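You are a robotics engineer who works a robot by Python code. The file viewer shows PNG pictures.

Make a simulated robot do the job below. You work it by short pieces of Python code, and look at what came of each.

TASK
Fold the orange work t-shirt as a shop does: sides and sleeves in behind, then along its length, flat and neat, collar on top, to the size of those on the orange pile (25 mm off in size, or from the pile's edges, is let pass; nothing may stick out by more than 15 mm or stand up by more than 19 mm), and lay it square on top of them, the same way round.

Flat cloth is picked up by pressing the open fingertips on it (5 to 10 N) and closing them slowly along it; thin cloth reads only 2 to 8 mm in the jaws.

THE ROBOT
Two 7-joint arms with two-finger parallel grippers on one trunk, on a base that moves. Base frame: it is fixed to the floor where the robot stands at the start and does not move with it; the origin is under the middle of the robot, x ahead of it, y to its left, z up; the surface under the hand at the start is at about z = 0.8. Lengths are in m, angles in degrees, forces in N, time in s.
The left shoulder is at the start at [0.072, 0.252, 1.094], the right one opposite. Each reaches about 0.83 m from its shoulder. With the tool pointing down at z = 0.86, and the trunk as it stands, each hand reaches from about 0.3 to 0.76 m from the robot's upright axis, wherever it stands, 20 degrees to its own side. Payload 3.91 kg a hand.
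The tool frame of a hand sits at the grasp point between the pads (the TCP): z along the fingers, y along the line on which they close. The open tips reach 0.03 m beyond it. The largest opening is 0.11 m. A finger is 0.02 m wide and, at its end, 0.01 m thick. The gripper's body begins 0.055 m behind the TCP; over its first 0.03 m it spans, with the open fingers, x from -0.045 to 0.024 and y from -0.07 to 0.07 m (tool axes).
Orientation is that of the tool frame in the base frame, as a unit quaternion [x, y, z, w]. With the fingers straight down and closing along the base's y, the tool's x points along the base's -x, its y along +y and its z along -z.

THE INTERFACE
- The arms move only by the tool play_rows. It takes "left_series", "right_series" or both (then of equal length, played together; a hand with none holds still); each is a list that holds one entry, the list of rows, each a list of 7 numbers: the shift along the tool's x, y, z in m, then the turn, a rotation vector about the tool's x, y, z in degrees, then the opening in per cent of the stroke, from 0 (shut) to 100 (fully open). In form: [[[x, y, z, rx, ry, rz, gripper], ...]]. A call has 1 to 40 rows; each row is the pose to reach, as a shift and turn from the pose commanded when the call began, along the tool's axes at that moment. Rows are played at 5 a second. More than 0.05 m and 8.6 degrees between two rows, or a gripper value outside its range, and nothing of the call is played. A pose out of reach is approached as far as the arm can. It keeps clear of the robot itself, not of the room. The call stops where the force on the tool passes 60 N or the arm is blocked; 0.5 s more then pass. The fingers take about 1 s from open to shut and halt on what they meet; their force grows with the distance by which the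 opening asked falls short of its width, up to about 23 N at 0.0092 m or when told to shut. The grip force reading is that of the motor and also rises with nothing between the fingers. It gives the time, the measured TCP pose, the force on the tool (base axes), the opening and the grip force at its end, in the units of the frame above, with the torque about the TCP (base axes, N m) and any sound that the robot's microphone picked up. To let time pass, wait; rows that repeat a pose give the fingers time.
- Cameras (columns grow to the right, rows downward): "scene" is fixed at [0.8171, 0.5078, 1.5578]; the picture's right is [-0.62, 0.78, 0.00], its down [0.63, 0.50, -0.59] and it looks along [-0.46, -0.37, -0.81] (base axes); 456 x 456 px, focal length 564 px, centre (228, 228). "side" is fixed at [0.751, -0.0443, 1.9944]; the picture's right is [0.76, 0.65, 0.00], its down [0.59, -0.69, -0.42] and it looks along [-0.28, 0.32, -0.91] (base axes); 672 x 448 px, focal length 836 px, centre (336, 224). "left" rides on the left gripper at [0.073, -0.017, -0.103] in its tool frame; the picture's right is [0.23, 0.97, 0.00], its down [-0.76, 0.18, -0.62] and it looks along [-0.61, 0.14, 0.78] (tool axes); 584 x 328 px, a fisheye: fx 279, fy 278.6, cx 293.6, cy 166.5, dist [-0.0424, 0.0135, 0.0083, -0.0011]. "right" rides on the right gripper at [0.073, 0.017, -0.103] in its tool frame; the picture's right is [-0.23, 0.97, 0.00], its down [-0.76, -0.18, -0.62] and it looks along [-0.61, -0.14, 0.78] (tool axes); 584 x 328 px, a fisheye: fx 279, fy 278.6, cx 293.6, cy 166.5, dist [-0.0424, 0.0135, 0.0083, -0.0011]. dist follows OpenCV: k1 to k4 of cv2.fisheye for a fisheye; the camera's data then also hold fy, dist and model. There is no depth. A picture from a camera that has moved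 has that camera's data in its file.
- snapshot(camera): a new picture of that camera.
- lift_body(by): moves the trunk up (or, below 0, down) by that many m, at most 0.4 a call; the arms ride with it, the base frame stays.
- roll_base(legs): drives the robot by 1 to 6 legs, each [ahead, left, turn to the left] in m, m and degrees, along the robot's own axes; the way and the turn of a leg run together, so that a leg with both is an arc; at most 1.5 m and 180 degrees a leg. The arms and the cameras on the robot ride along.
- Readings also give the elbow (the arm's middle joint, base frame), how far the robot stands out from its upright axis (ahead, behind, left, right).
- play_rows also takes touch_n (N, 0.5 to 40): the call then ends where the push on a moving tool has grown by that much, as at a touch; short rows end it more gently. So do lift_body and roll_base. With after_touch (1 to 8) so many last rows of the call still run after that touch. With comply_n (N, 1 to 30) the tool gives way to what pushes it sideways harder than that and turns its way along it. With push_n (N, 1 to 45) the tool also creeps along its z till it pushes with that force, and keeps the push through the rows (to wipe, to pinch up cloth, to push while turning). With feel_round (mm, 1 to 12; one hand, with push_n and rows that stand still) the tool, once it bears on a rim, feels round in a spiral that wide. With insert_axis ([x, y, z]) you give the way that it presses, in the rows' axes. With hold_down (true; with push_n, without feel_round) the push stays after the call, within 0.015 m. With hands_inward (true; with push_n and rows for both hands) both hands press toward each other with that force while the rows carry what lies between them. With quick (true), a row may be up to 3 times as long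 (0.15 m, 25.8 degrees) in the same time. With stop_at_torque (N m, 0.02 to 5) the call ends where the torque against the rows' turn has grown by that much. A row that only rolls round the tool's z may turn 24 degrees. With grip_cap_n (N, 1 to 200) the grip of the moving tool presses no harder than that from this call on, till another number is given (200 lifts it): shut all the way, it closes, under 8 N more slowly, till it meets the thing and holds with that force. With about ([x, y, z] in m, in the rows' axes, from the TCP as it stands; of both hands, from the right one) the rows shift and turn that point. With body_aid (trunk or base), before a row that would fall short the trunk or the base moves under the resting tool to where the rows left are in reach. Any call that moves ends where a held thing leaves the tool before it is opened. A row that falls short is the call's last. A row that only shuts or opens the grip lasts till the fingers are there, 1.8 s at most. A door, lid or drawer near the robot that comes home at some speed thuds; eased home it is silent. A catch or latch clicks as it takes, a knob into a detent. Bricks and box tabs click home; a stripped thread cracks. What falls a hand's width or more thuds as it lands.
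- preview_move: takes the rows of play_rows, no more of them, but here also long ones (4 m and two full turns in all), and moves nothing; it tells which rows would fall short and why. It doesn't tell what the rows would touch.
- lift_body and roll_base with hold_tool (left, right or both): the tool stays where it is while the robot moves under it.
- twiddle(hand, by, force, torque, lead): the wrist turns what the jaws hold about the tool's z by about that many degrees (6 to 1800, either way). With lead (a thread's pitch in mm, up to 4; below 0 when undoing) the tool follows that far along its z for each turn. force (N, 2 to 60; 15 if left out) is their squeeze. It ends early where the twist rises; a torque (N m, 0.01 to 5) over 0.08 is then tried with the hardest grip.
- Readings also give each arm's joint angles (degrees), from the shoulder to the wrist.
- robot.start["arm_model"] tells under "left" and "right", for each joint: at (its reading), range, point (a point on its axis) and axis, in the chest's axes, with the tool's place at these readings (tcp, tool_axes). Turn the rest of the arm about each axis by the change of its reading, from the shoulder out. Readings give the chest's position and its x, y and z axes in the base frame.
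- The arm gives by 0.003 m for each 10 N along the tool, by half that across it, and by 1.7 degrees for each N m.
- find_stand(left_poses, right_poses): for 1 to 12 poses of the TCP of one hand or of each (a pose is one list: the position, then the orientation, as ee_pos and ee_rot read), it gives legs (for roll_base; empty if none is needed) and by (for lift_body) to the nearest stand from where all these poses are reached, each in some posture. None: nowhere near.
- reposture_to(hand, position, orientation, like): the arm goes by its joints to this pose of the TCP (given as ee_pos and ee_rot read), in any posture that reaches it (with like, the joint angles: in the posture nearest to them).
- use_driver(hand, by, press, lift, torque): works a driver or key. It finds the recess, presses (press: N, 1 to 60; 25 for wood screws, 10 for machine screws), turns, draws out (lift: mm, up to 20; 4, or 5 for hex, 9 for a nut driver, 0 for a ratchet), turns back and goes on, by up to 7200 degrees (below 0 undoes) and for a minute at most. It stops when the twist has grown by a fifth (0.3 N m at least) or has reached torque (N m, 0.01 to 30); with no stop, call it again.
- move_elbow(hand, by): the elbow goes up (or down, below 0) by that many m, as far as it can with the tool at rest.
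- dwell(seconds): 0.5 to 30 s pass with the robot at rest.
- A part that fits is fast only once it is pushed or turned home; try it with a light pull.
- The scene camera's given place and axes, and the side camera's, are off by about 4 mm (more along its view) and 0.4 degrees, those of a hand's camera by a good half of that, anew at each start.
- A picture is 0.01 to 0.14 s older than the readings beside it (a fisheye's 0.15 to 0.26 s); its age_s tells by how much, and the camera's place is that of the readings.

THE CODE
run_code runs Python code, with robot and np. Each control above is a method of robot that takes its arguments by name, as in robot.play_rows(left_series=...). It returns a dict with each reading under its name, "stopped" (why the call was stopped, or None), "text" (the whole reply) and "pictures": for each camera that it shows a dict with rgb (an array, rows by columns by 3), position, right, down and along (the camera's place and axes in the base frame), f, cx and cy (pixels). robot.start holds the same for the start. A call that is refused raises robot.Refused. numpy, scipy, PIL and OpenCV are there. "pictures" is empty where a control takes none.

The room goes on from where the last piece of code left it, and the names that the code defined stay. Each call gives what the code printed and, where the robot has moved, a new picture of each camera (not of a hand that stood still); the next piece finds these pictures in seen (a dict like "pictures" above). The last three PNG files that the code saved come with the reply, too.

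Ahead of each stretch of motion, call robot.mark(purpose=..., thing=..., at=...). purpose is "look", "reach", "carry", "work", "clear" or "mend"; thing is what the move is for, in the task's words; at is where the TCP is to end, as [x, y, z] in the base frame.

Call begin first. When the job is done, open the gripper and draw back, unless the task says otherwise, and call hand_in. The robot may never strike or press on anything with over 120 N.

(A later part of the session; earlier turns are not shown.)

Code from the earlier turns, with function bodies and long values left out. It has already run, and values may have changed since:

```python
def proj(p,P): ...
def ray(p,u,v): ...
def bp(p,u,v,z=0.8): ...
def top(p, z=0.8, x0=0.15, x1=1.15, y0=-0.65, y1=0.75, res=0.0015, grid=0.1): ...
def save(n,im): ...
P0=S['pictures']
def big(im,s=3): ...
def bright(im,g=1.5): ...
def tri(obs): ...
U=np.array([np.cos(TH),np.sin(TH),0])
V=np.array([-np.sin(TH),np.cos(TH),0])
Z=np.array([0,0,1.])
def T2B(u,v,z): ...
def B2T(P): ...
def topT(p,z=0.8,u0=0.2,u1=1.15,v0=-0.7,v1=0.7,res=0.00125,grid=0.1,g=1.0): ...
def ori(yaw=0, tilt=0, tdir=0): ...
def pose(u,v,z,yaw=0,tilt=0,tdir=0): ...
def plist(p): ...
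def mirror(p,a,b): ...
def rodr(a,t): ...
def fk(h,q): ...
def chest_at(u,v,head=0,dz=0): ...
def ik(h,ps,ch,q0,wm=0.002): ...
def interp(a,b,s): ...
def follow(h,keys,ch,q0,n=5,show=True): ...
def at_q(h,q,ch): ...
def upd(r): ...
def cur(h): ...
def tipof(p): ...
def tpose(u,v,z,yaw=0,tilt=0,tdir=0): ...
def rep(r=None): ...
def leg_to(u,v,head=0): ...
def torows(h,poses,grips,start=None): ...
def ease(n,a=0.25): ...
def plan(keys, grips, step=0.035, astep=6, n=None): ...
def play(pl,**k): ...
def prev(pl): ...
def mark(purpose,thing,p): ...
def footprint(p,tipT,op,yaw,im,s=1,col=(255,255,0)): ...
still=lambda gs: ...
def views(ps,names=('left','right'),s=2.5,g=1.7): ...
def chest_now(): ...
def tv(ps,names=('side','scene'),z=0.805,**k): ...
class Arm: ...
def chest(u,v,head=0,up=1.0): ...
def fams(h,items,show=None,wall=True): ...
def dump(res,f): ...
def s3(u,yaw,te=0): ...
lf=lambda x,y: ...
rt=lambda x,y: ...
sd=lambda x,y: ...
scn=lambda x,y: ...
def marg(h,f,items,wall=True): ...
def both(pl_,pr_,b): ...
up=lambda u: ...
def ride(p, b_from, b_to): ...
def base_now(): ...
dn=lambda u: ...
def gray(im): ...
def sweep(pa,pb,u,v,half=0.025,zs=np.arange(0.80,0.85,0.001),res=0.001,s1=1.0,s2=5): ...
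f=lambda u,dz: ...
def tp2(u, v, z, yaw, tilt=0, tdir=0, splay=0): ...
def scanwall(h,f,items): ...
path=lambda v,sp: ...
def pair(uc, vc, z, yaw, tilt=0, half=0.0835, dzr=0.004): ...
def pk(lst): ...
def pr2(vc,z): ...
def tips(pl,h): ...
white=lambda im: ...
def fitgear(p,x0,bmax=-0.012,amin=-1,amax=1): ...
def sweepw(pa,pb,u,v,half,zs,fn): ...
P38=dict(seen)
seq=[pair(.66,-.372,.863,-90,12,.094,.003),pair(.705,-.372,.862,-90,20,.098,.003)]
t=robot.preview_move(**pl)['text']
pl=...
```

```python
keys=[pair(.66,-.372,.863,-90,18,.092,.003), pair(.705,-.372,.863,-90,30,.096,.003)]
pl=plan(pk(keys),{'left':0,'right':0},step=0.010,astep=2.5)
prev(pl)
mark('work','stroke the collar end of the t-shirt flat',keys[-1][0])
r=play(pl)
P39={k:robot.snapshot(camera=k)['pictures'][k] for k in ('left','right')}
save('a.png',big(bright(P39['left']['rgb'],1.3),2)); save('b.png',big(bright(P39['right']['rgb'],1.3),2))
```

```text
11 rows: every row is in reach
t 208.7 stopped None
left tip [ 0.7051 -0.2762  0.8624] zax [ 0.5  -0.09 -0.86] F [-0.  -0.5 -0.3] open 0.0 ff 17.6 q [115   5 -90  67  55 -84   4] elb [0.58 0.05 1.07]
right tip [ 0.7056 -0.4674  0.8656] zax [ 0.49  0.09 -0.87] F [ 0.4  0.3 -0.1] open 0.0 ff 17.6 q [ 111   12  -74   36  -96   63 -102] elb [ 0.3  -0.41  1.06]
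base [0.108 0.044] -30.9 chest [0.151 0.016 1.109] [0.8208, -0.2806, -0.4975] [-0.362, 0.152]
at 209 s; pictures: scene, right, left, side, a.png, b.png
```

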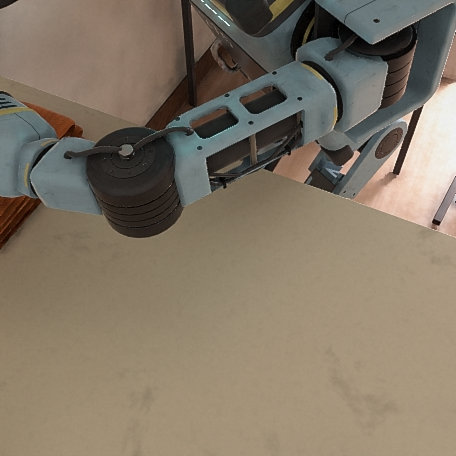

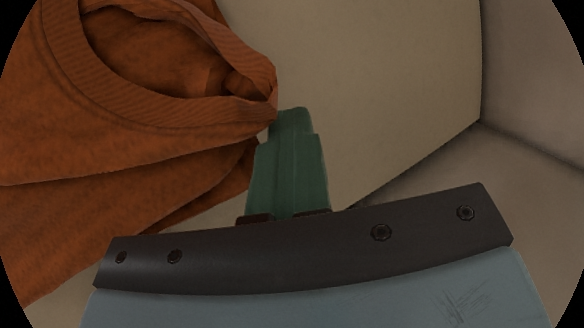

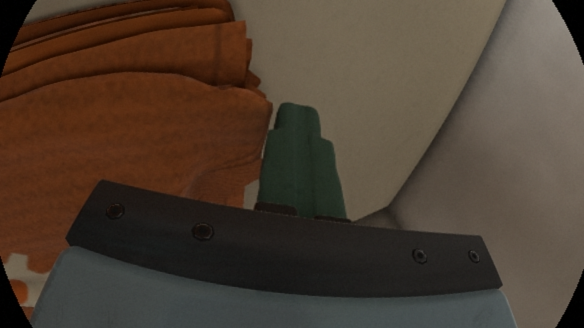

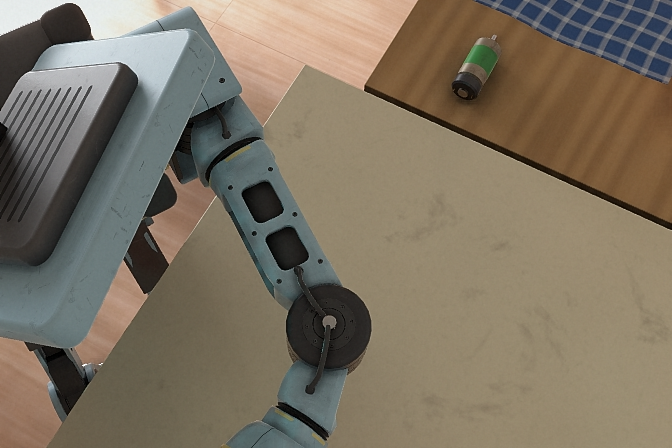

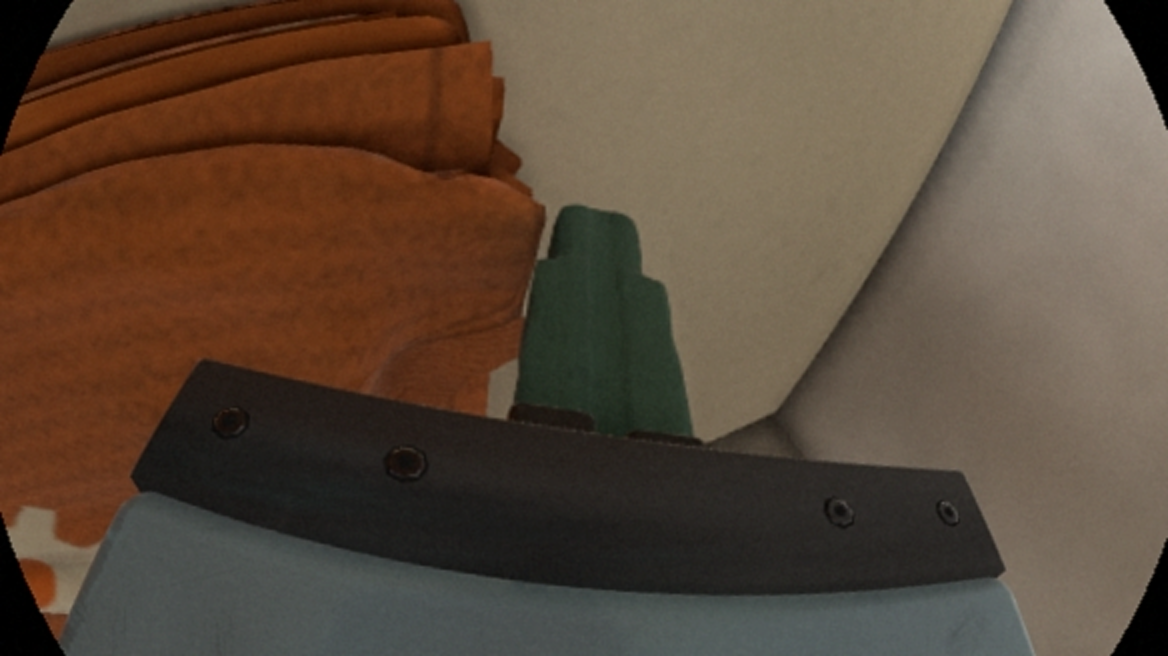

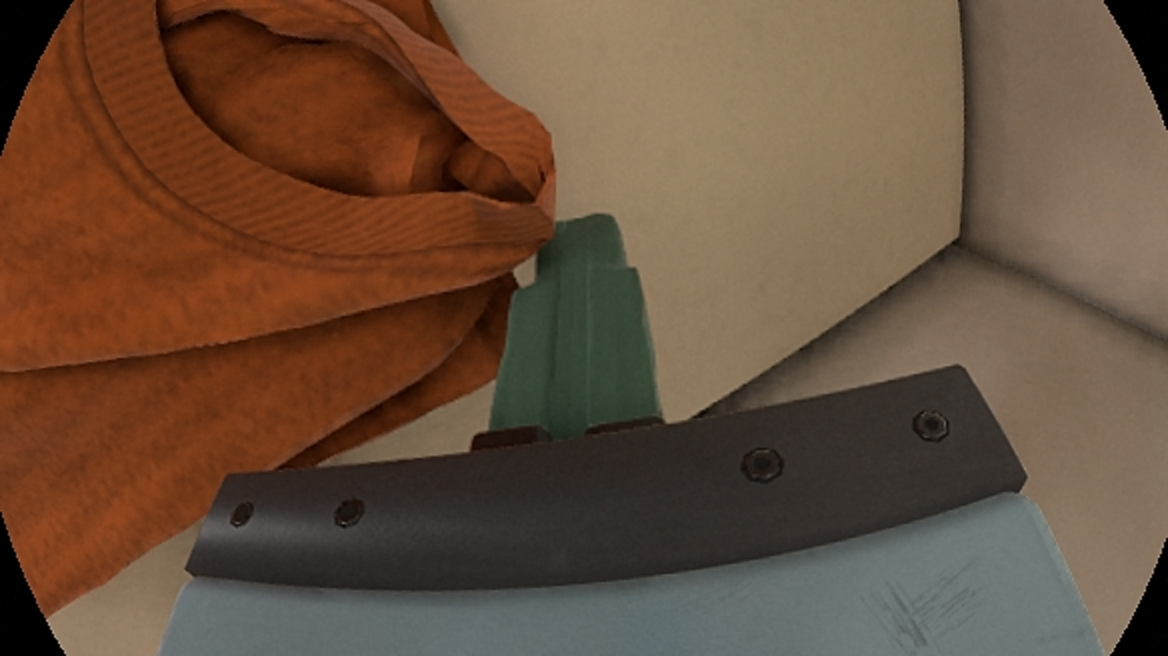

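```python
a=topT(P39['left'],z=0.857,u0=0.45,u1=0.78,v0=-0.56,v1=-0.18,res=0.0006,grid=0.05,g=1.3)
b=topT(P39['right'],z=0.862,u0=0.45,u1=0.78,v0=-0.56,v1=-0.18,res=0.0006,grid=0.05,g=1.3)
save('a.png',np.hstack([a,b]))
for h in ('left','right'): print(h,np.round(B2T(np.array(P39[h]['position'])),3))
```

```text
left [ 0.627 -0.192  0.963]
right [ 0.652 -0.407  0.995]
at 209 s; pictures: a.png
```

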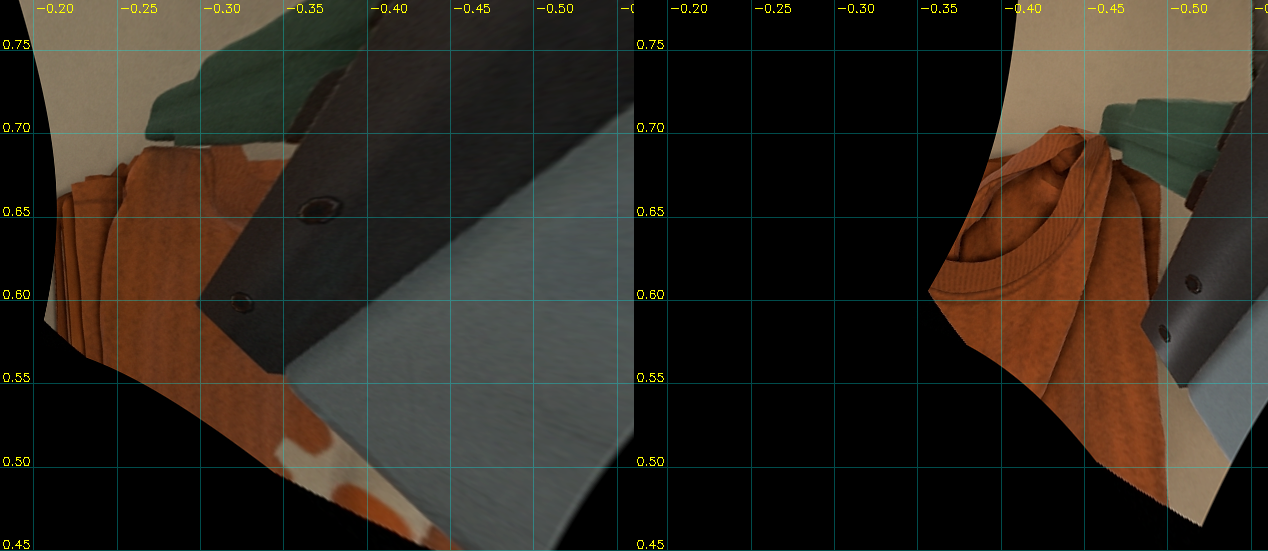

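```python
k1=pair(.712,-.372,.895,-90,30,.096,.003)
k2=pair(.69,-.345,.945,-90,22,.096,.003)
k3=(tp2(.64,-.20,.985,-90,10,0,-12),tp2(.64,-.385,.975,-90,10,0,-12))
for h,i in (('left',0),('right',1)):
    p=k3[i]; print(h,np.round(B2T(p[0]+p[1].apply([0.073,-0.017 if h=='left' else 0.017,-0.103])),3), np.round(p[1].apply([0,0,1])@np.column_stack([U,V,Z]),2))
pl=plan(pk([k1,k2,k3]),{'left':0,'right':0},step=0.025,astep=4)
prev(pl)
ch=chest_now()
print(follow('right',[cur('right'),k1[1],k2[1],k3[1]],ch,[111,12,-74,36,-96,63,-102]))
print(follow('left',[cur('left'),k1[0],k2[0],k3[0]],ch,[115,5,-90,67,55,-84,4]))
```

```text
left [ 0.603 -0.101  1.095] [ 0.17 -0.21 -0.96]
right [ 0.637 -0.286  1.091] [ 0.17 -0.21 -0.96]
11 rows: every row is in reach
right [ 0.7  -0.47  0.92] q [ 115   10  -77   33  -92   64 -103] err 0.0000 0.0 worst 0.0000 elbow [ 0.3  -0.41  1.08]
right [ 0.68 -0.44  0.98] q [122  10 -81  37 -89  76 -96] err 0.0000 0.0 worst 0.0000 elbow [ 0.31 -0.41  1.12]
right [ 0.63 -0.38  1.  ] q [132  10 -97  59 -92  87 -72] err 0.0000 0.0 worst 0.0000 elbow [ 0.3  -0.4   1.17]
[132.20977541   9.89969459 -96.7825186   58.51425434 -91.63655118
  86.57738648 -71.73535684]
left [ 0.7  -0.27  0.92] q [121   5 -95  66  63 -82   4] err 0.0000 0.0 worst 0.0000 elbow [0.58 0.05 1.11]
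left [ 0.68 -0.25  0.97] q [129  10 -96  73  78 -85   3] err 0.0000 0.0 worst 0.0000 elbow [0.59 0.08 1.15]
left [ 0.63 -0.19  1.01] q [133  23 -91  90  91 -83   7] err 0.0000 0.0 worst 0.0000 elbow [0.62 0.15 1.17]
[132.95733264  23.49603364 -91.43462841  90.01713946  90.62001541
 -83.18937392   7.0900576 ]
at 209 s; pictures: scene, side
```

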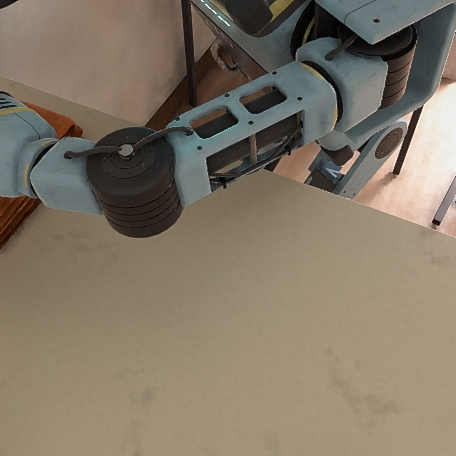

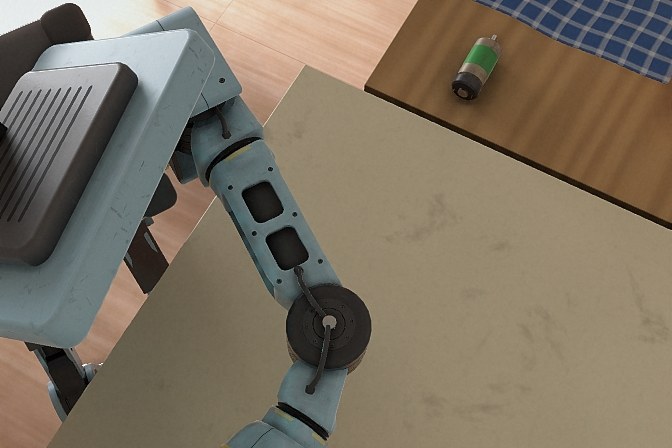

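```python
k2=pair(.69,-.335,.94,-90,22,.096,.003)
k3=(tp2(.635,-.17,.965,-90,8,0,-5),tp2(.635,-.355,.965,-90,8,0,10))
pl=plan(pk([k1,k2,k3]),{'left':[0,0,30,100],'right':[0,0,30,100]},step=0.025,astep=4)
prev(pl)
print(follow('right',[cur('right'),k1[1],k2[1],k3[1]],ch,[111,12,-74,36,-96,63,-102]))
```

```text
10 rows: every row is in reach
right [ 0.7  -0.47  0.92] q [ 115   10  -77   33  -92   64 -103] err 0.0000 0.0 worst 0.0000 elbow [ 0.3  -0.41  1.08]
right [ 0.68 -0.43  0.97] q [122  11 -82  40 -90  75 -94] err 0.0000 0.0 worst 0.0000 elbow [ 0.3  -0.41  1.11]
right [ 0.63 -0.36  0.99] q [128  12 -91  51 -76  86 -82] err 0.0000 0.0 worst 0.0000 elbow [ 0.3  -0.41  1.15]
[128.04351445  11.53616995 -90.80370248  51.25296509 -75.56850719
  86.27644879 -81.68310507]
at 209 s; pictures: scene, side
```

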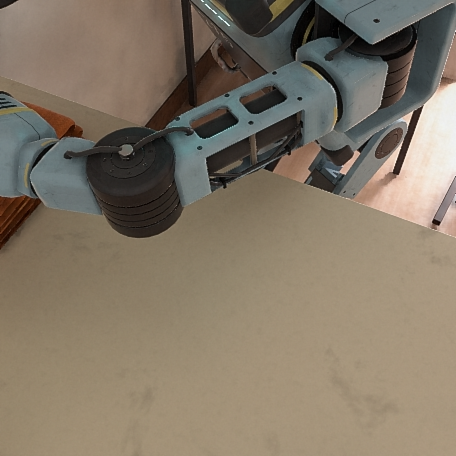

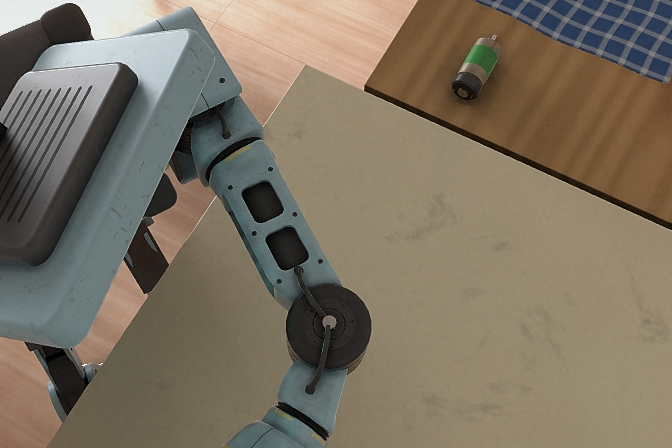

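```python
mark('clear','hands off the folded t-shirt',k3[1])
r=play(pl)
P40={k:robot.snapshot(camera=k)['pictures'][k] for k in ('left','right','scene')}
save('a.png',big(bright(P40['left']['rgb'],1.3),2)); save('b.png',big(bright(P40['right']['rgb'],1.3),2))
a=topT(P40['left'],z=0.857,u0=0.3,u1=0.76,v0=-0.56,v1=-0.18,res=0.0006,grid=0.05,g=1.3)
b=topT(P40['right'],z=0.862,u0=0.3,u1=0.76,v0=-0.56,v1=-0.18,res=0.0006,grid=0.05,g=1.3)
save('c.png',np.hstack([a,b]))
```

```text
t 211.3 stopped None
left tip [ 0.634  -0.1704  0.9653] zax [ 0.15 -0.09 -0.98] F [ 0.4 -0.2 -1.2] open 0.1099 ff 0.0 q [ 120   23  -75   92   81 -101    7] elb [0.62 0.15 1.1 ]
right tip [ 0.6347 -0.3545  0.9646] zax [ 0.14  0.17 -0.97] F [ 0.4  0.3 -0.2] open 0.1096 ff 0.0 q [121  11 -75  52 -90  93 -80] elb [ 0.3  -0.41  1.11]
base [0.108 0.044] -30.9 chest [0.151 0.015 1.109] [0.8206, -0.2805, -0.4979] [-0.362, 0.152]
at 211 s; pictures: scene, right, left, side, a.png, b.png, c.png
```

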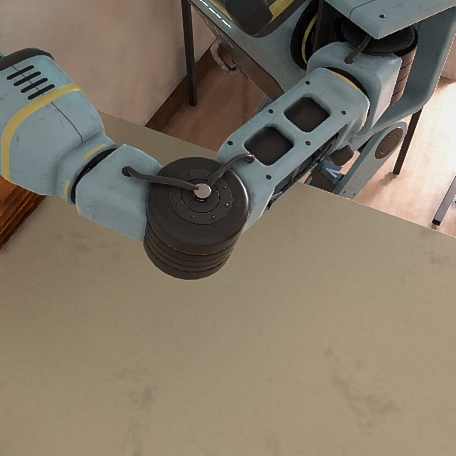

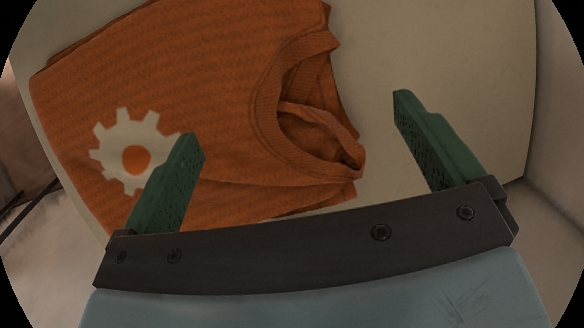

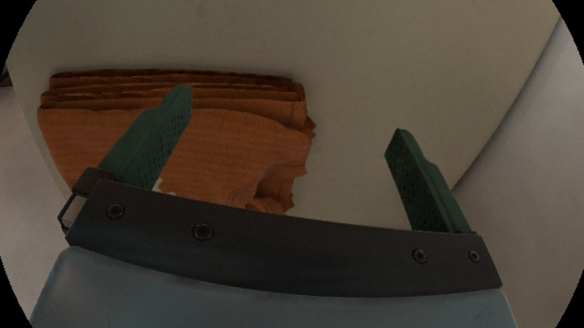

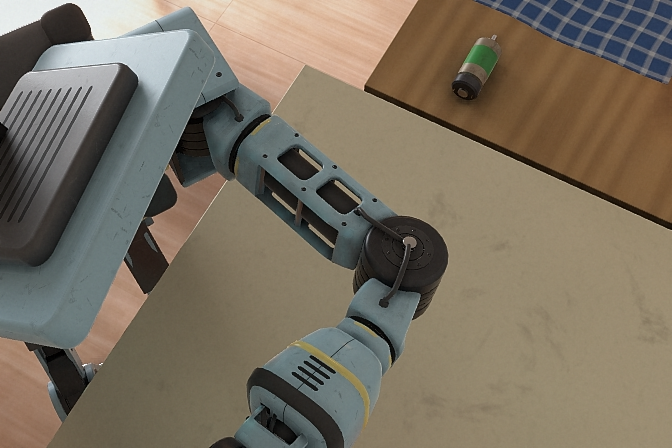

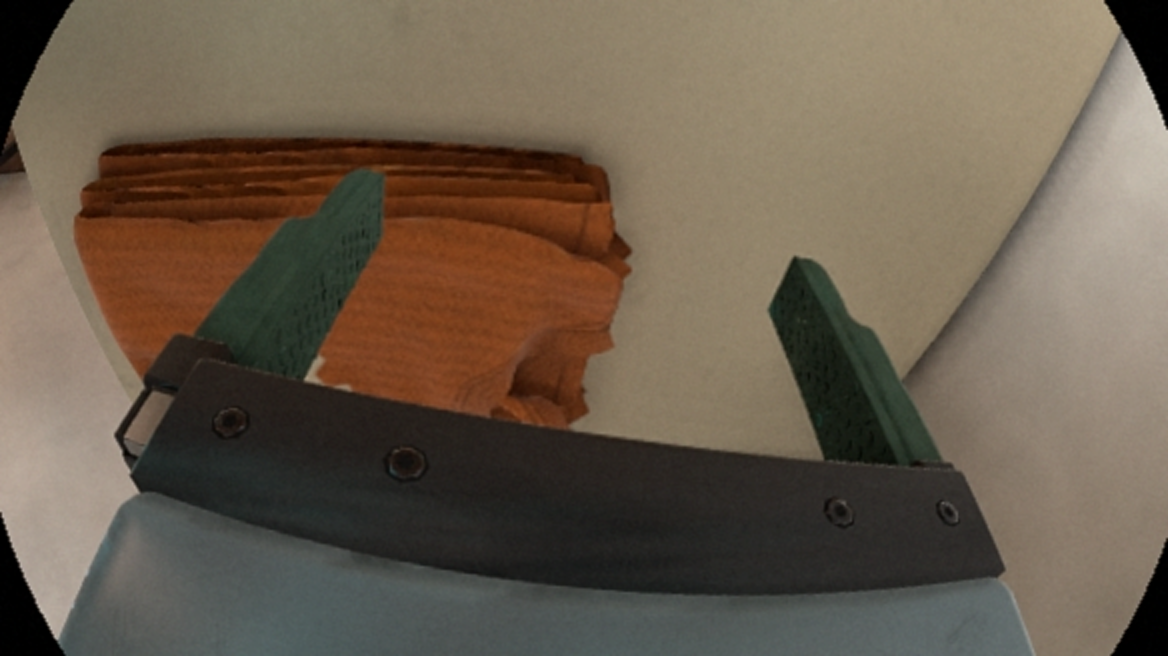

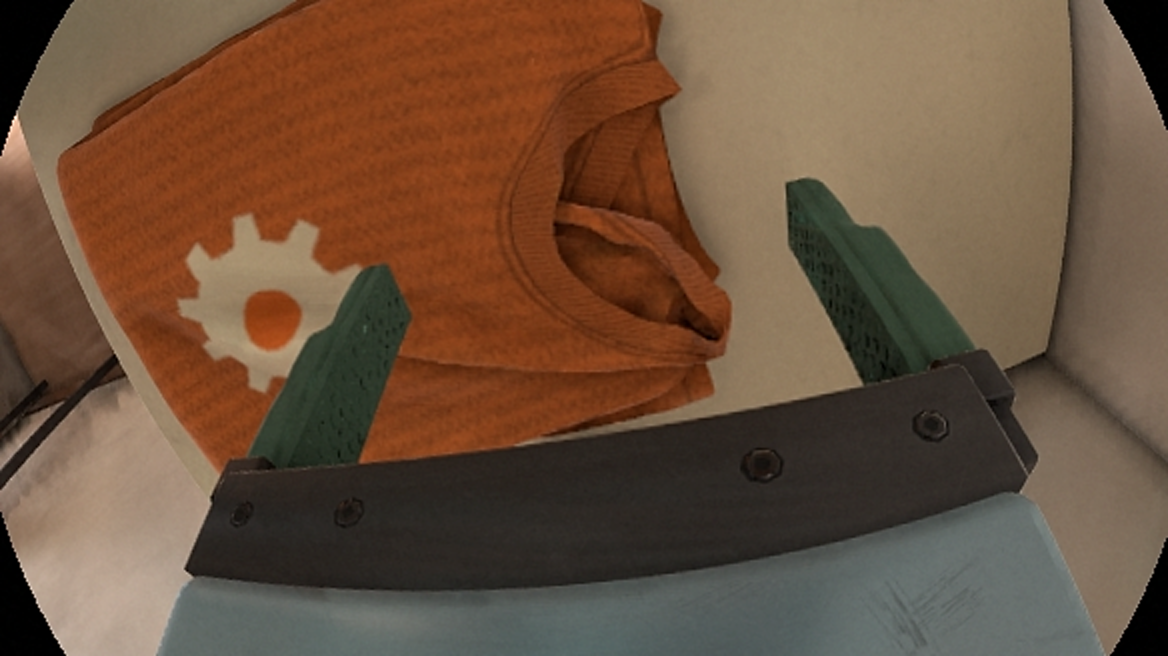

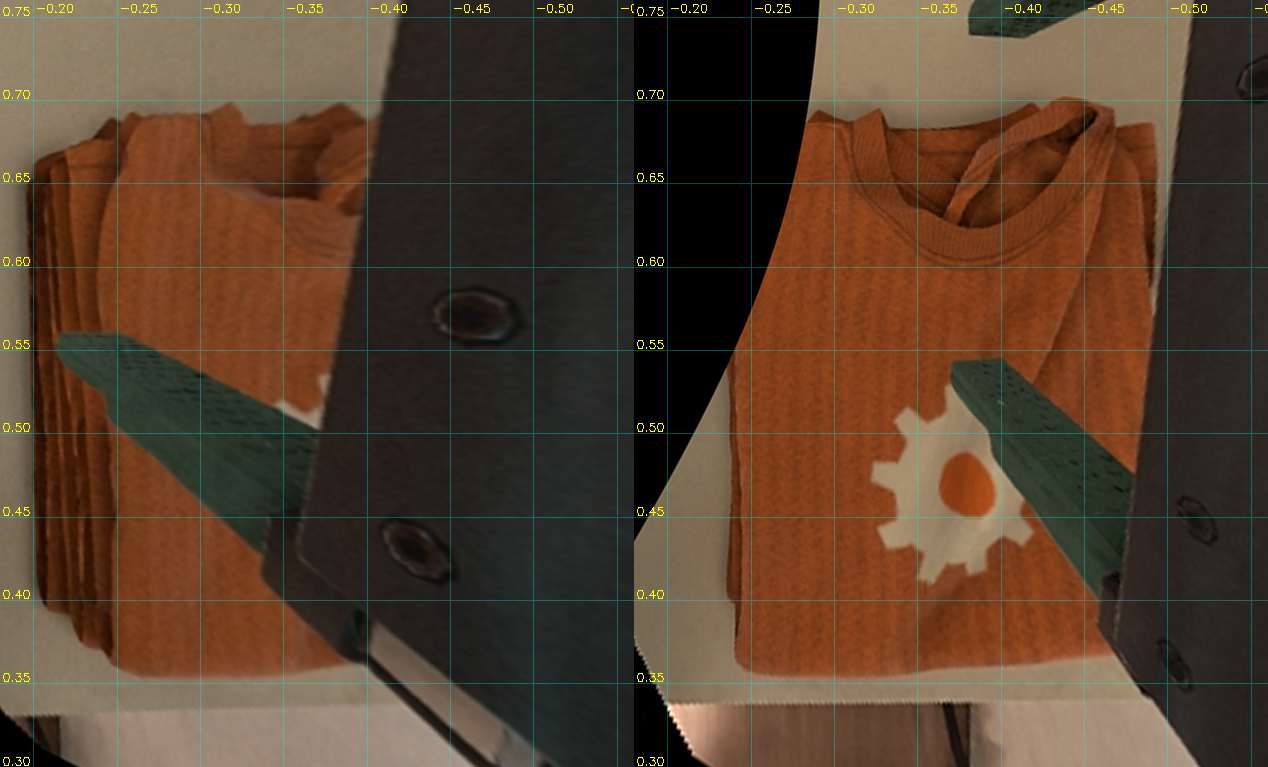

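```python
pa,pb=P39['right'],P40['right']
zs=np.arange(0.835,0.91,0.001)
for u in (0.69,0.675,0.66,0.64,0.62,0.60,0.58,0.55):
    print(u,[ (v,)+tuple(float(x) for x in sweep(pa,pb,u,v,0.012,zs,res=0.0006,s1=1.2,s2=6)) for v in (-0.38,-0.40,-0.42,-0.44,-0.46,-0.48)])
ims=[]
for z in (0.86,0.875,0.89):
    ims.append(np.vstack([topT(p,z=z,u0=0.54,u1=0.72,v0=-0.52,v1=-0.33,res=0.00045,grid=0.05,g=1.5) for p in (pa,pb)]))
save('a.png',np.hstack(ims))
```

```text
0.69 [(-0.38, 0.864, 0.02), (-0.4, 0.906, 0.21), (-0.42, 0.879, 0.42), (-0.44, 0.883, 0.65), (-0.46, 0.877, 0.45), (-0.48, 0.864, 0.35)]
0.675 [(-0.38, 0.858, 0.4), (-0.4, 0.862, 0.43), (-0.42, 0.878, 0.59), (-0.44, 0.885, 0.55), (-0.46, 0.875, 0.5), (-0.48, 0.862, 0.5)]
0.66 [(-0.38, 0.855, 0.6), (-0.4, 0.868, 0.53), (-0.42, 0.864, 0.82), (-0.44, 0.869, 0.73), (-0.46, 0.871, 0.64), (-0.48, 0.86, 0.8)]
0.64 [(-0.38, 0.868, 0.37), (-0.4, 0.868, 0.56), (-0.42, 0.862, 0.9), (-0.44, 0.876, 0.78), (-0.46, 0.873, 0.82), (-0.48, 0.858, 0.9)]
0.62 [(-0.38, 0.867, 0.73), (-0.4, 0.861, 0.88), (-0.42, 0.862, 0.83), (-0.44, 0.874, 0.88), (-0.46, 0.874, 0.74), (-0.48, 0.858, 0.88)]
0.6 [(-0.38, 0.863, 0.82), (-0.4, 0.862, 0.9), (-0.42, 0.866, 0.72), (-0.44, 0.875, 0.81), (-0.46, 0.865, 0.42), (-0.48, 0.859, 0.82)]
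0.58 [(-0.38, 0.837, 0.27), (-0.4, 0.862, 0.45), (-0.42, 0.875, 0.72), (-0.44, 0.873, 0.75), (-0.46, 0.861, 0.76), (-0.48, 0.858, 0.31)]
0.55 [(-0.38, 0.849, 0.13), (-0.4, 0.836, 0.15), (-0.42, 0.867, 0.23), (-0.44, 0.866, 0.55), (-0.46, 0.861, 0.73), (-0.48, 0.849, 0.29)]
at 211 s; pictures: a.png
```

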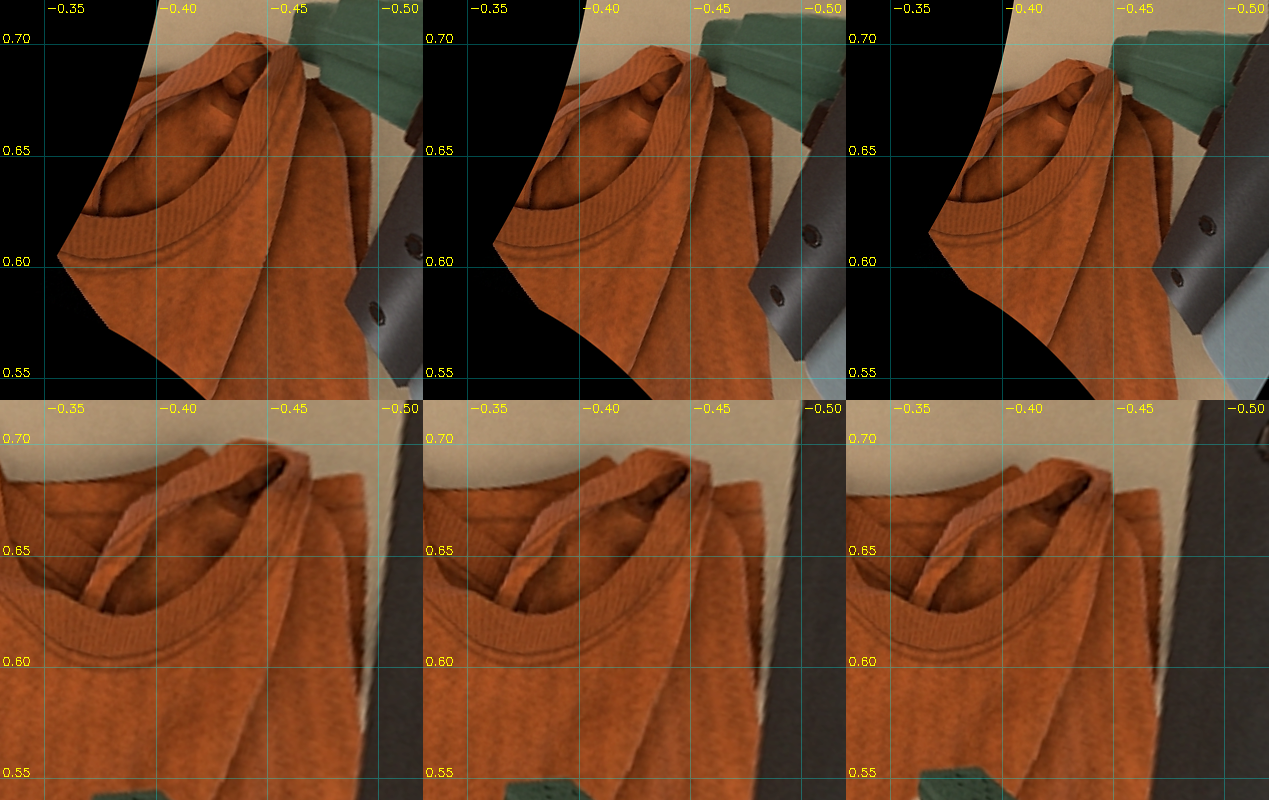

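```python
def cover(p,z,pts):
    ok=0
    for u,v in pts:
        x,y=proj(p,T2B(u,v,z)); H,W=p['rgb'].shape[:2]
        ok+= (20<x<W-20 and 0<y<200)
    return ok
for i in range(0,41):
    P=globals().get('P%d'%i)
    if not isinstance(P,dict): continue
    for h in ('left','right'):
        if h in P and isinstance(P[h],dict) and 'rgb' in P[h]:
            c=cover(P[h],0.83,[(0.69,-0.3),(0.69,-0.45),(0.6,-0.37),(0.67,-0.5),(0.67,-0.25)])
            if c>=3: print(i,h,c,np.round(B2T(np.array(P[h]['position'])),2))
im=P40['right']['rgb'][0:220,230:400]
save('a.png',big(bright(im,1.8),5))
im=P39['right']['rgb'][0:240,0:330]
save('b.png',big(bright(im,1.8),4))
```

```text
0 left 4 [0.35 0.3  1.21]
0 right 5 [ 0.44 -0.09  1.21]
1 right 5 [0.6  0.14 1.21]
8 right 5 [ 0.27 -0.1   0.95]
9 right 3 [ 0.23 -0.1   0.95]
10 right 4 [ 0.23 -0.1   0.95]
22 left 3 [0.63 0.06 1.13]
31 left 5 [ 0.15 -0.2   1.17]
32 left 5 [ 0.37 -0.2   1.09]
33 left 3 [ 0.51 -0.21  1.  ]
34 left 3 [ 0.53 -0.2   1.  ]
35 left 4 [ 0.51 -0.2   1.06]
37 left 3 [ 0.51 -0.2   0.99]
38 left 3 [ 0.59 -0.2   0.99]
39 right 3 [ 0.65 -0.41  0.99]
40 left 3 [ 0.6  -0.09  1.09]
40 right 4 [ 0.63 -0.3   1.11]
at 211 s; pictures: a.png, b.png
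```

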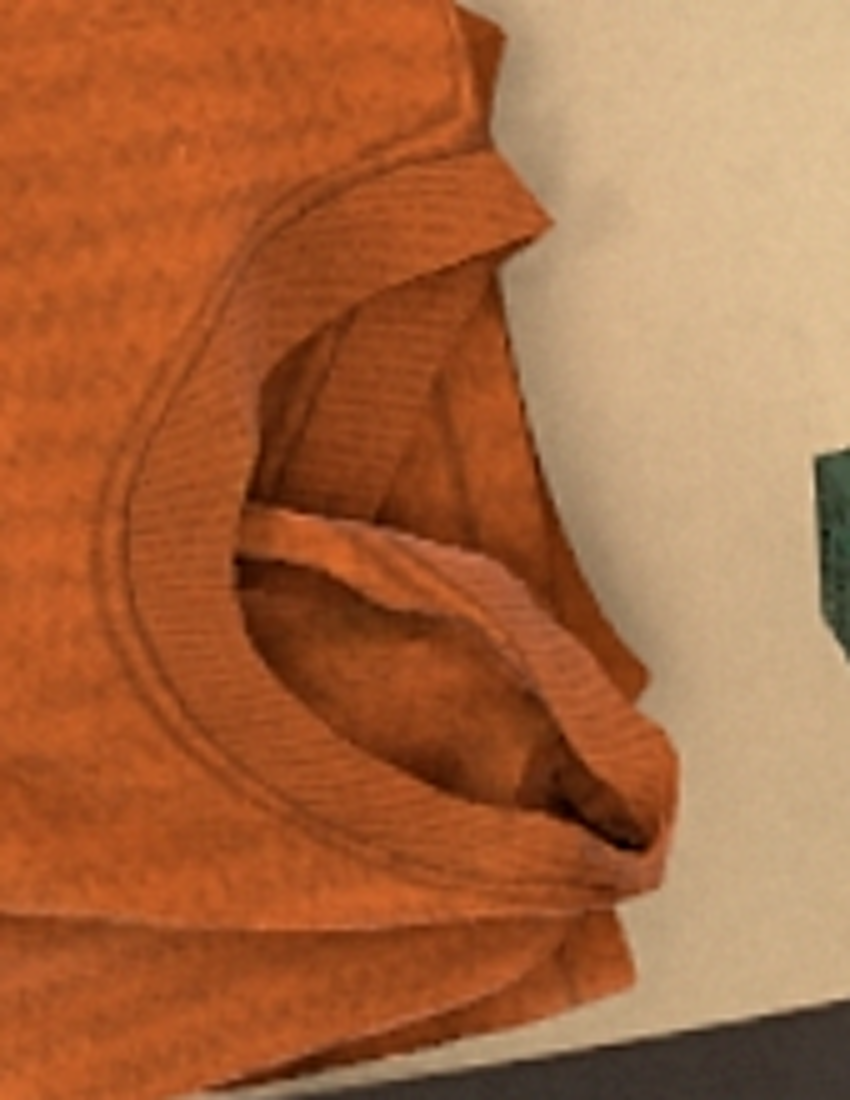

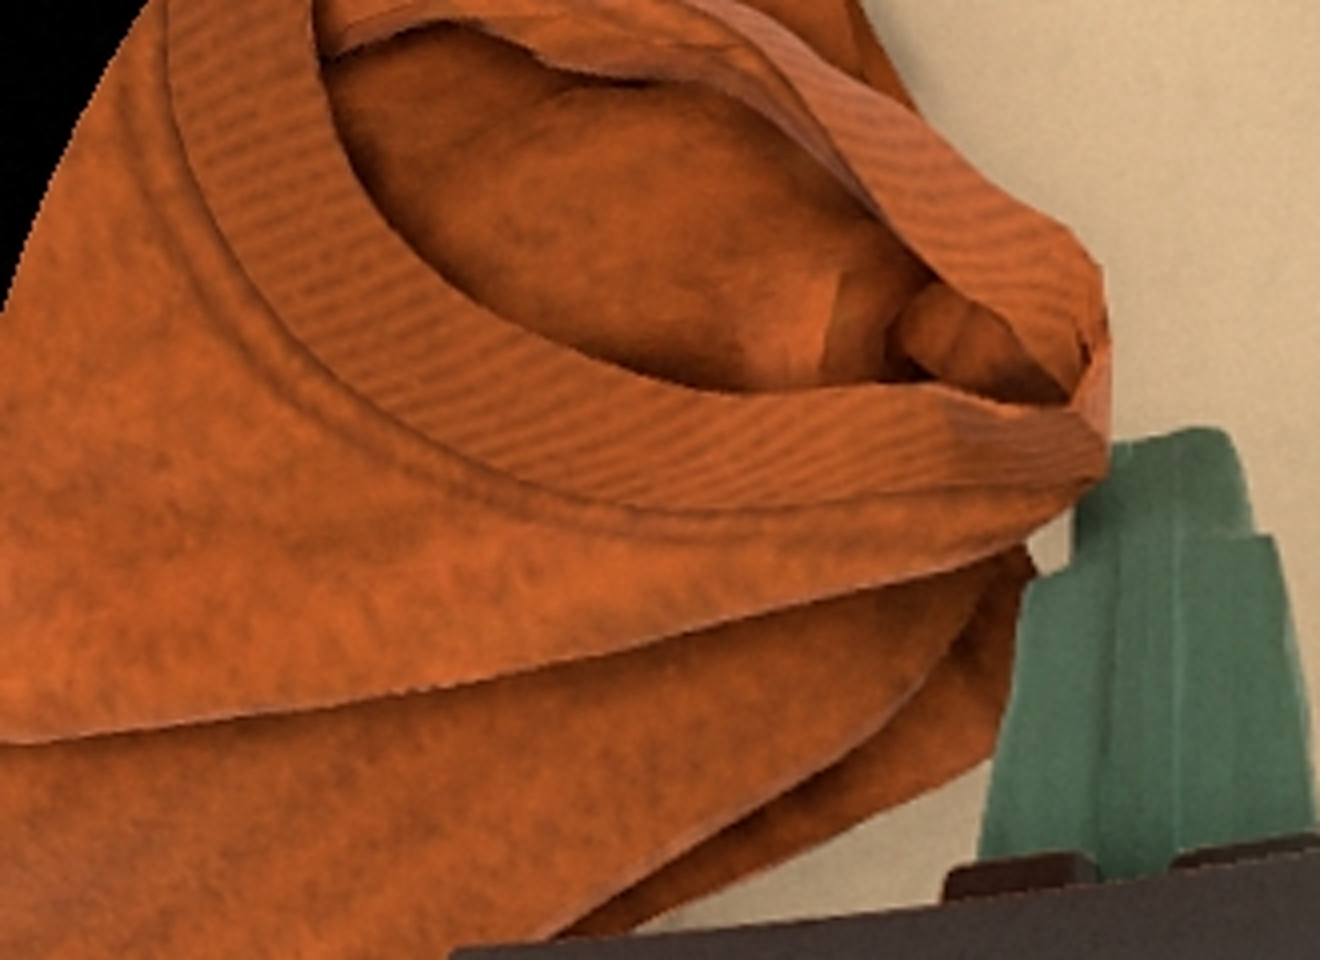

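```python
pa,pb=P39['left'],P40['left']
zs=np.arange(0.835,0.90,0.001)
for u in (0.685,0.67,0.65,0.63,0.60,0.57):
    print(u,[ (v,)+tuple(float(x) for x in sweep(pa,pb,u,v,0.012,zs,res=0.0006,s1=1.5,s2=7)) for v in (-0.25,-0.27,-0.29,-0.31,-0.33)])
print('left vs right cam')
for u in (0.68,0.65,0.62):
    print(u,[ (v,)+tuple(float(x) for x in sweep(P40['left'],P40['right'],u,v,0.02,zs,res=0.0008,s1=1.5,s2=7)) for v in (-0.30,-0.33,-0.36)])
save('a.png',big(bright(P39['left']['rgb'][0:210,80:340],1.9),4))
a=topT(P0['right'],z=0.832,u0=0.3,u1=0.76,v0=-0.56,v1=-0.18,res=0.0006,grid=0.05,g=1.5)
b=topT(P40['right'],z=0.858,u0=0.3,u1=0.76,v0=-0.56,v1=-0.18,res=0.0006,grid=0.05,g=1.3)
save('b.png',np.hstack([a,b]))
```

```text
0.685 [(-0.25, 0.835, 0.21), (-0.27, 0.852, 0.47), (-0.29, 0.851, 0.7), (-0.31, 0.85, 0.82), (-0.33, 0.851, 0.6)]
0.67 [(-0.25, 0.835, 0.72), (-0.27, 0.851, 0.68), (-0.29, 0.863, 0.77), (-0.31, 0.86, 0.74), (-0.33, 0.847, 0.46)]
0.65 [(-0.25, 0.853, 0.92), (-0.27, 0.865, 0.76), (-0.29, 0.864, 0.78), (-0.31, 0.858, 0.65), (-0.33, 0.845, 0.42)]
0.63 [(-0.25, 0.849, 0.9), (-0.27, 0.869, 0.8), (-0.29, 0.863, 0.64), (-0.31, 0.85, 0.29), (-0.33, 0.866, 0.25)]
0.6 [(-0.25, 0.845, 0.83), (-0.27, 0.865, 0.72), (-0.29, 0.838, 0.62), (-0.31, 0.897, 0.22), (-0.33, 0.891, 0.26)]
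0.57 [(-0.25, 0.846, 0.71), (-0.27, 0.861, 0.72), (-0.29, 0.865, 0.71), (-0.31, 0.848, 0.24), (-0.33, 0.865, 0.3)]
left vs right cam
0.68 [(-0.3, 0.847, 0.36), (-0.33, 0.853, 0.55), (-0.36, 0.878, 0.27)]
0.65 [(-0.3, 0.876, 0.26), (-0.33, 0.874, 0.46), (-0.36, 0.864, 0.13)]
0.62 [(-0.3, 0.875, 0.49), (-0.33, 0.873, 0.61), (-0.36, 0.877, 0.34)]
at 211 s; pictures: a.png, b.png
```

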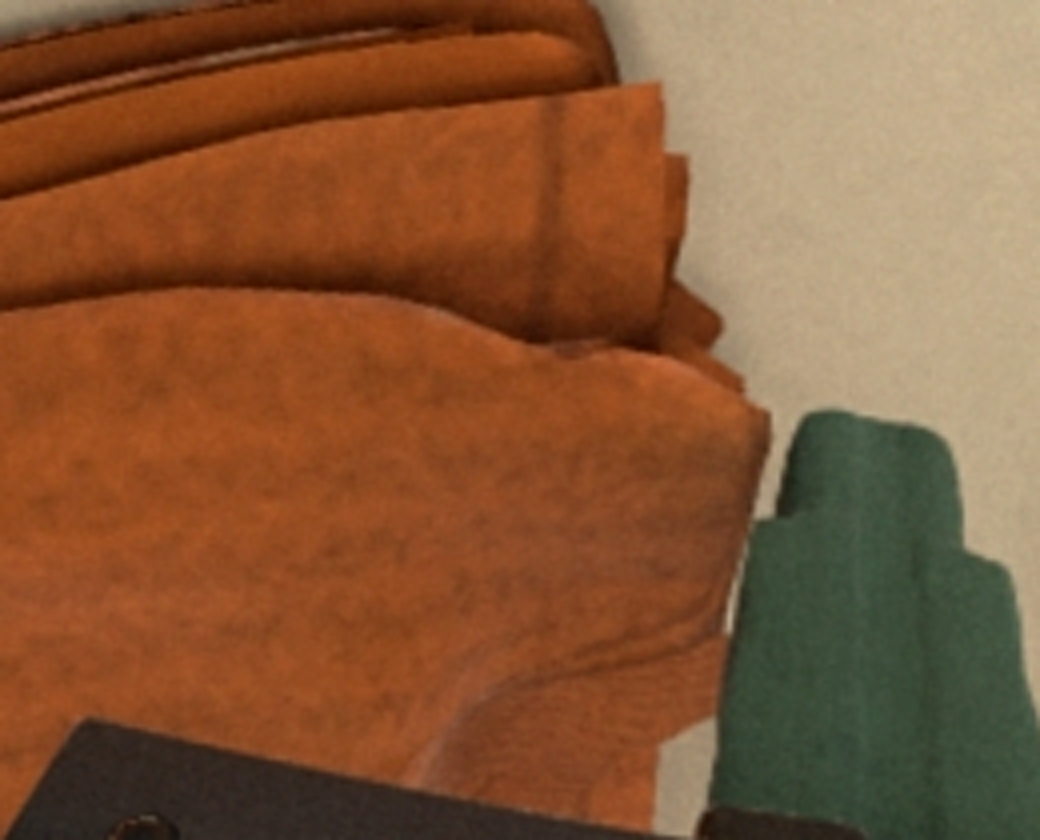

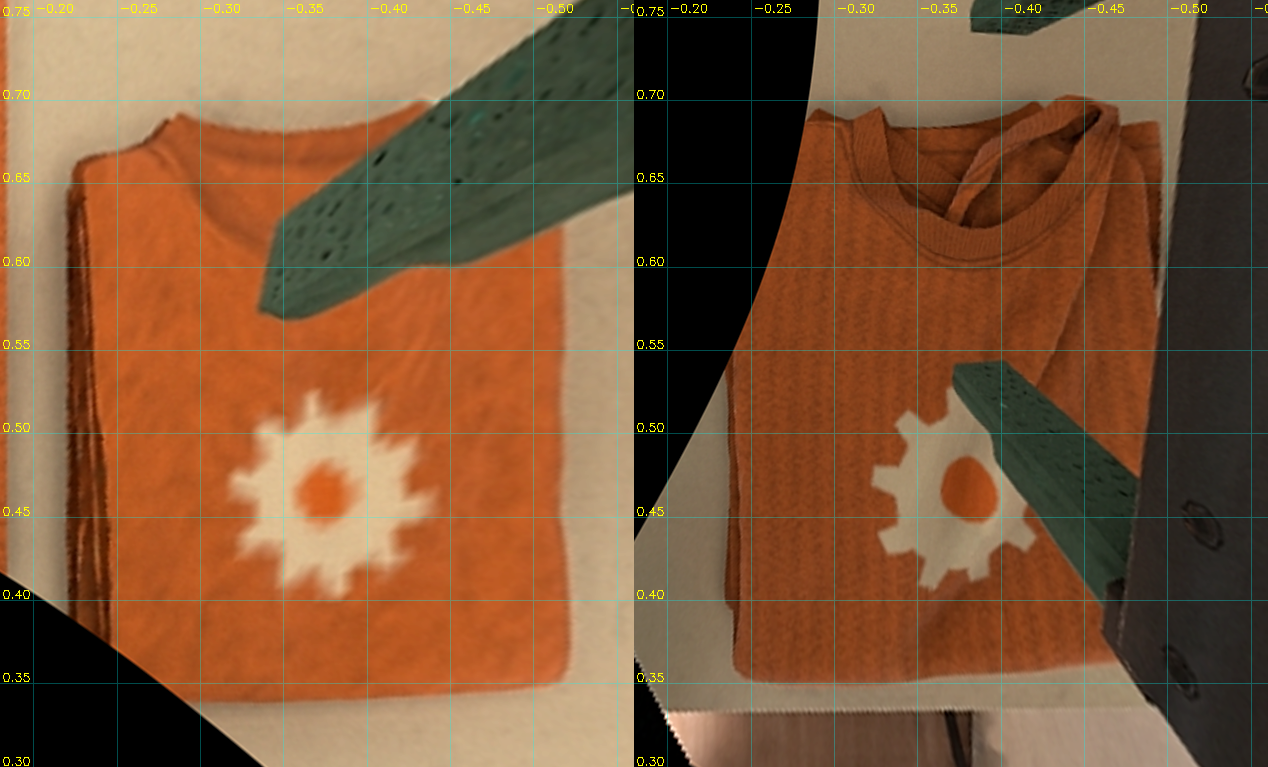

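```python
def LR(l,r,tl=14,tr=16,sl=-3,sr=0): return (tp2(*l,-90,tl,0,sl),tp2(*r,-90,tr,0,sr))
a1=LR((.655,-.262,.915),(.645,-.462,.915),sr=3)
a2=LR((.658,-.276,.880),(.648,-.472,.880))
a3=LR((.658,-.276,.857),(.648,-.472,.855))
a4=LR((.662,-.254,.855),(.662,-.503,.853),tr=22,sr=-3)
pl=plan(pk([a1,a2,a3]),{'left':[100,0,0,0],'right':[100,0,0,0]},step=0.02,astep=4)
prev(pl)
prev(plan(pk([a1,a2,a3,a4]),{'left':0,'right':0},step=0.02,astep=4))
ch=chest_now()
follow('right',[cur('right'),a1[1],a2[1],a3[1],a4[1]],ch,[121,11,-75,52,-90,93,-80])
follow('left',[cur('left'),a1[0],a2[0],a3[0],a4[0]],ch,[120,23,-75,92,81,-101,7])
```

```text
11 rows: every row is in reach
13 rows: every row is in reach
right [ 0.64 -0.46  0.94] q [122  18 -89  48 -86  77 -91] err 0.0000 0.0 worst 0.0000 elbow [ 0.28 -0.44  1.11]
right [ 0.64 -0.47  0.91] q [119  17 -90  47 -90  73 -91] err 0.0000 0.0 worst 0.0000 elbow [ 0.28 -0.44  1.09]
right [ 0.64 -0.47  0.88] q [116  17 -89  47 -92  72 -91] err 0.0000 0.0 worst 0.0000 elbow [ 0.28 -0.44  1.08]
right [ 0.65 -0.5   0.88] q [115  18 -88  45 -96  65 -93] err 0.0000 0.0 worst 0.0000 elbow [ 0.28 -0.44  1.07]
left [ 0.65 -0.26  0.94] q [128   6 -98  68  86 -84   3] err 0.0000 0.0 worst 0.0000 elbow [0.58 0.06 1.14]
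left [ 0.65 -0.27  0.91] q [124   3 -98  63  83 -82   2] err 0.0000 0.0 worst 0.0000 elbow [0.58 0.04 1.12]
left [ 0.65 -0.27  0.89] q [121   3 -98  63  80 -81   2] err 0.0000 0.0 worst 0.0000 elbow [0.58 0.04 1.1 ]
left [ 0.65 -0.25  0.88] q [121   8 -98  69  79 -81   4] err 0.0000 0.0 worst 0.0000 elbow [0.59 0.06 1.1 ]
at 211 s; pictures: scene, side
```

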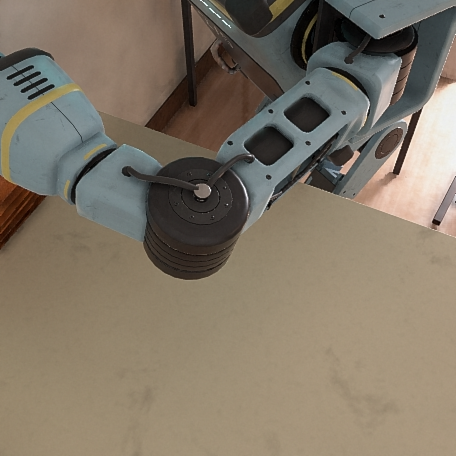

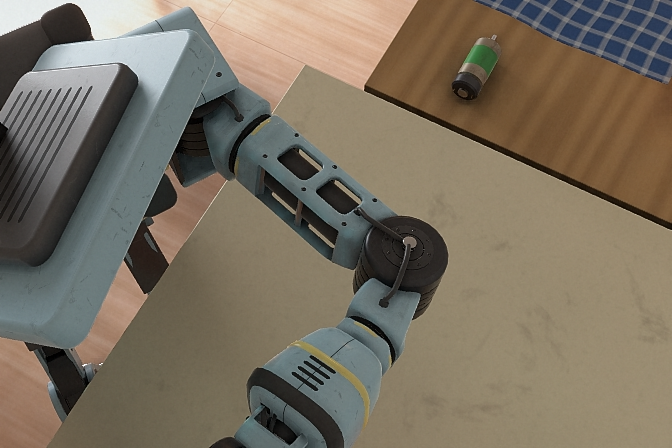

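```python
pl=plan(pk([a1,a2,a3]),{'left':[100,0,0,0],'right':[100,0,0,0]},step=0.018,astep=4)
mark('mend','spread the tucked shoulders of the t-shirt',a4[1])
r=play(pl)
P41={k:robot.snapshot(camera=k)['pictures'][k] for k in ('left','right')}
save('a.png',big(bright(P41['left']['rgb'],1.4),2)); save('b.png',big(bright(P41['right']['rgb'],1.4),2))
```

```text
t 214.1 stopped None
left tip [ 0.6574 -0.2756  0.8564] zax [ 0.24 -0.05 -0.97] F [ 0.3 -0.3 -0.5] open 0.0 ff 18.0 q [114   4 -85  63  69 -89   0] elb [0.58 0.04 1.06]
right tip [ 0.6479 -0.4729  0.8548] zax [ 0.27 -0.   -0.96] F [0.6 0.3 1.2] open 0.0 ff 18.2 q [ 113   16  -80   47 -100   76  -92] elb [ 0.28 -0.43  1.06]
base [0.108 0.044] -30.9 chest [0.152 0.015 1.108] [0.8199, -0.2803, -0.4991] [-0.362, 0.152]
at 214 s; pictures: scene, right, left, side, a.png, b.png
```

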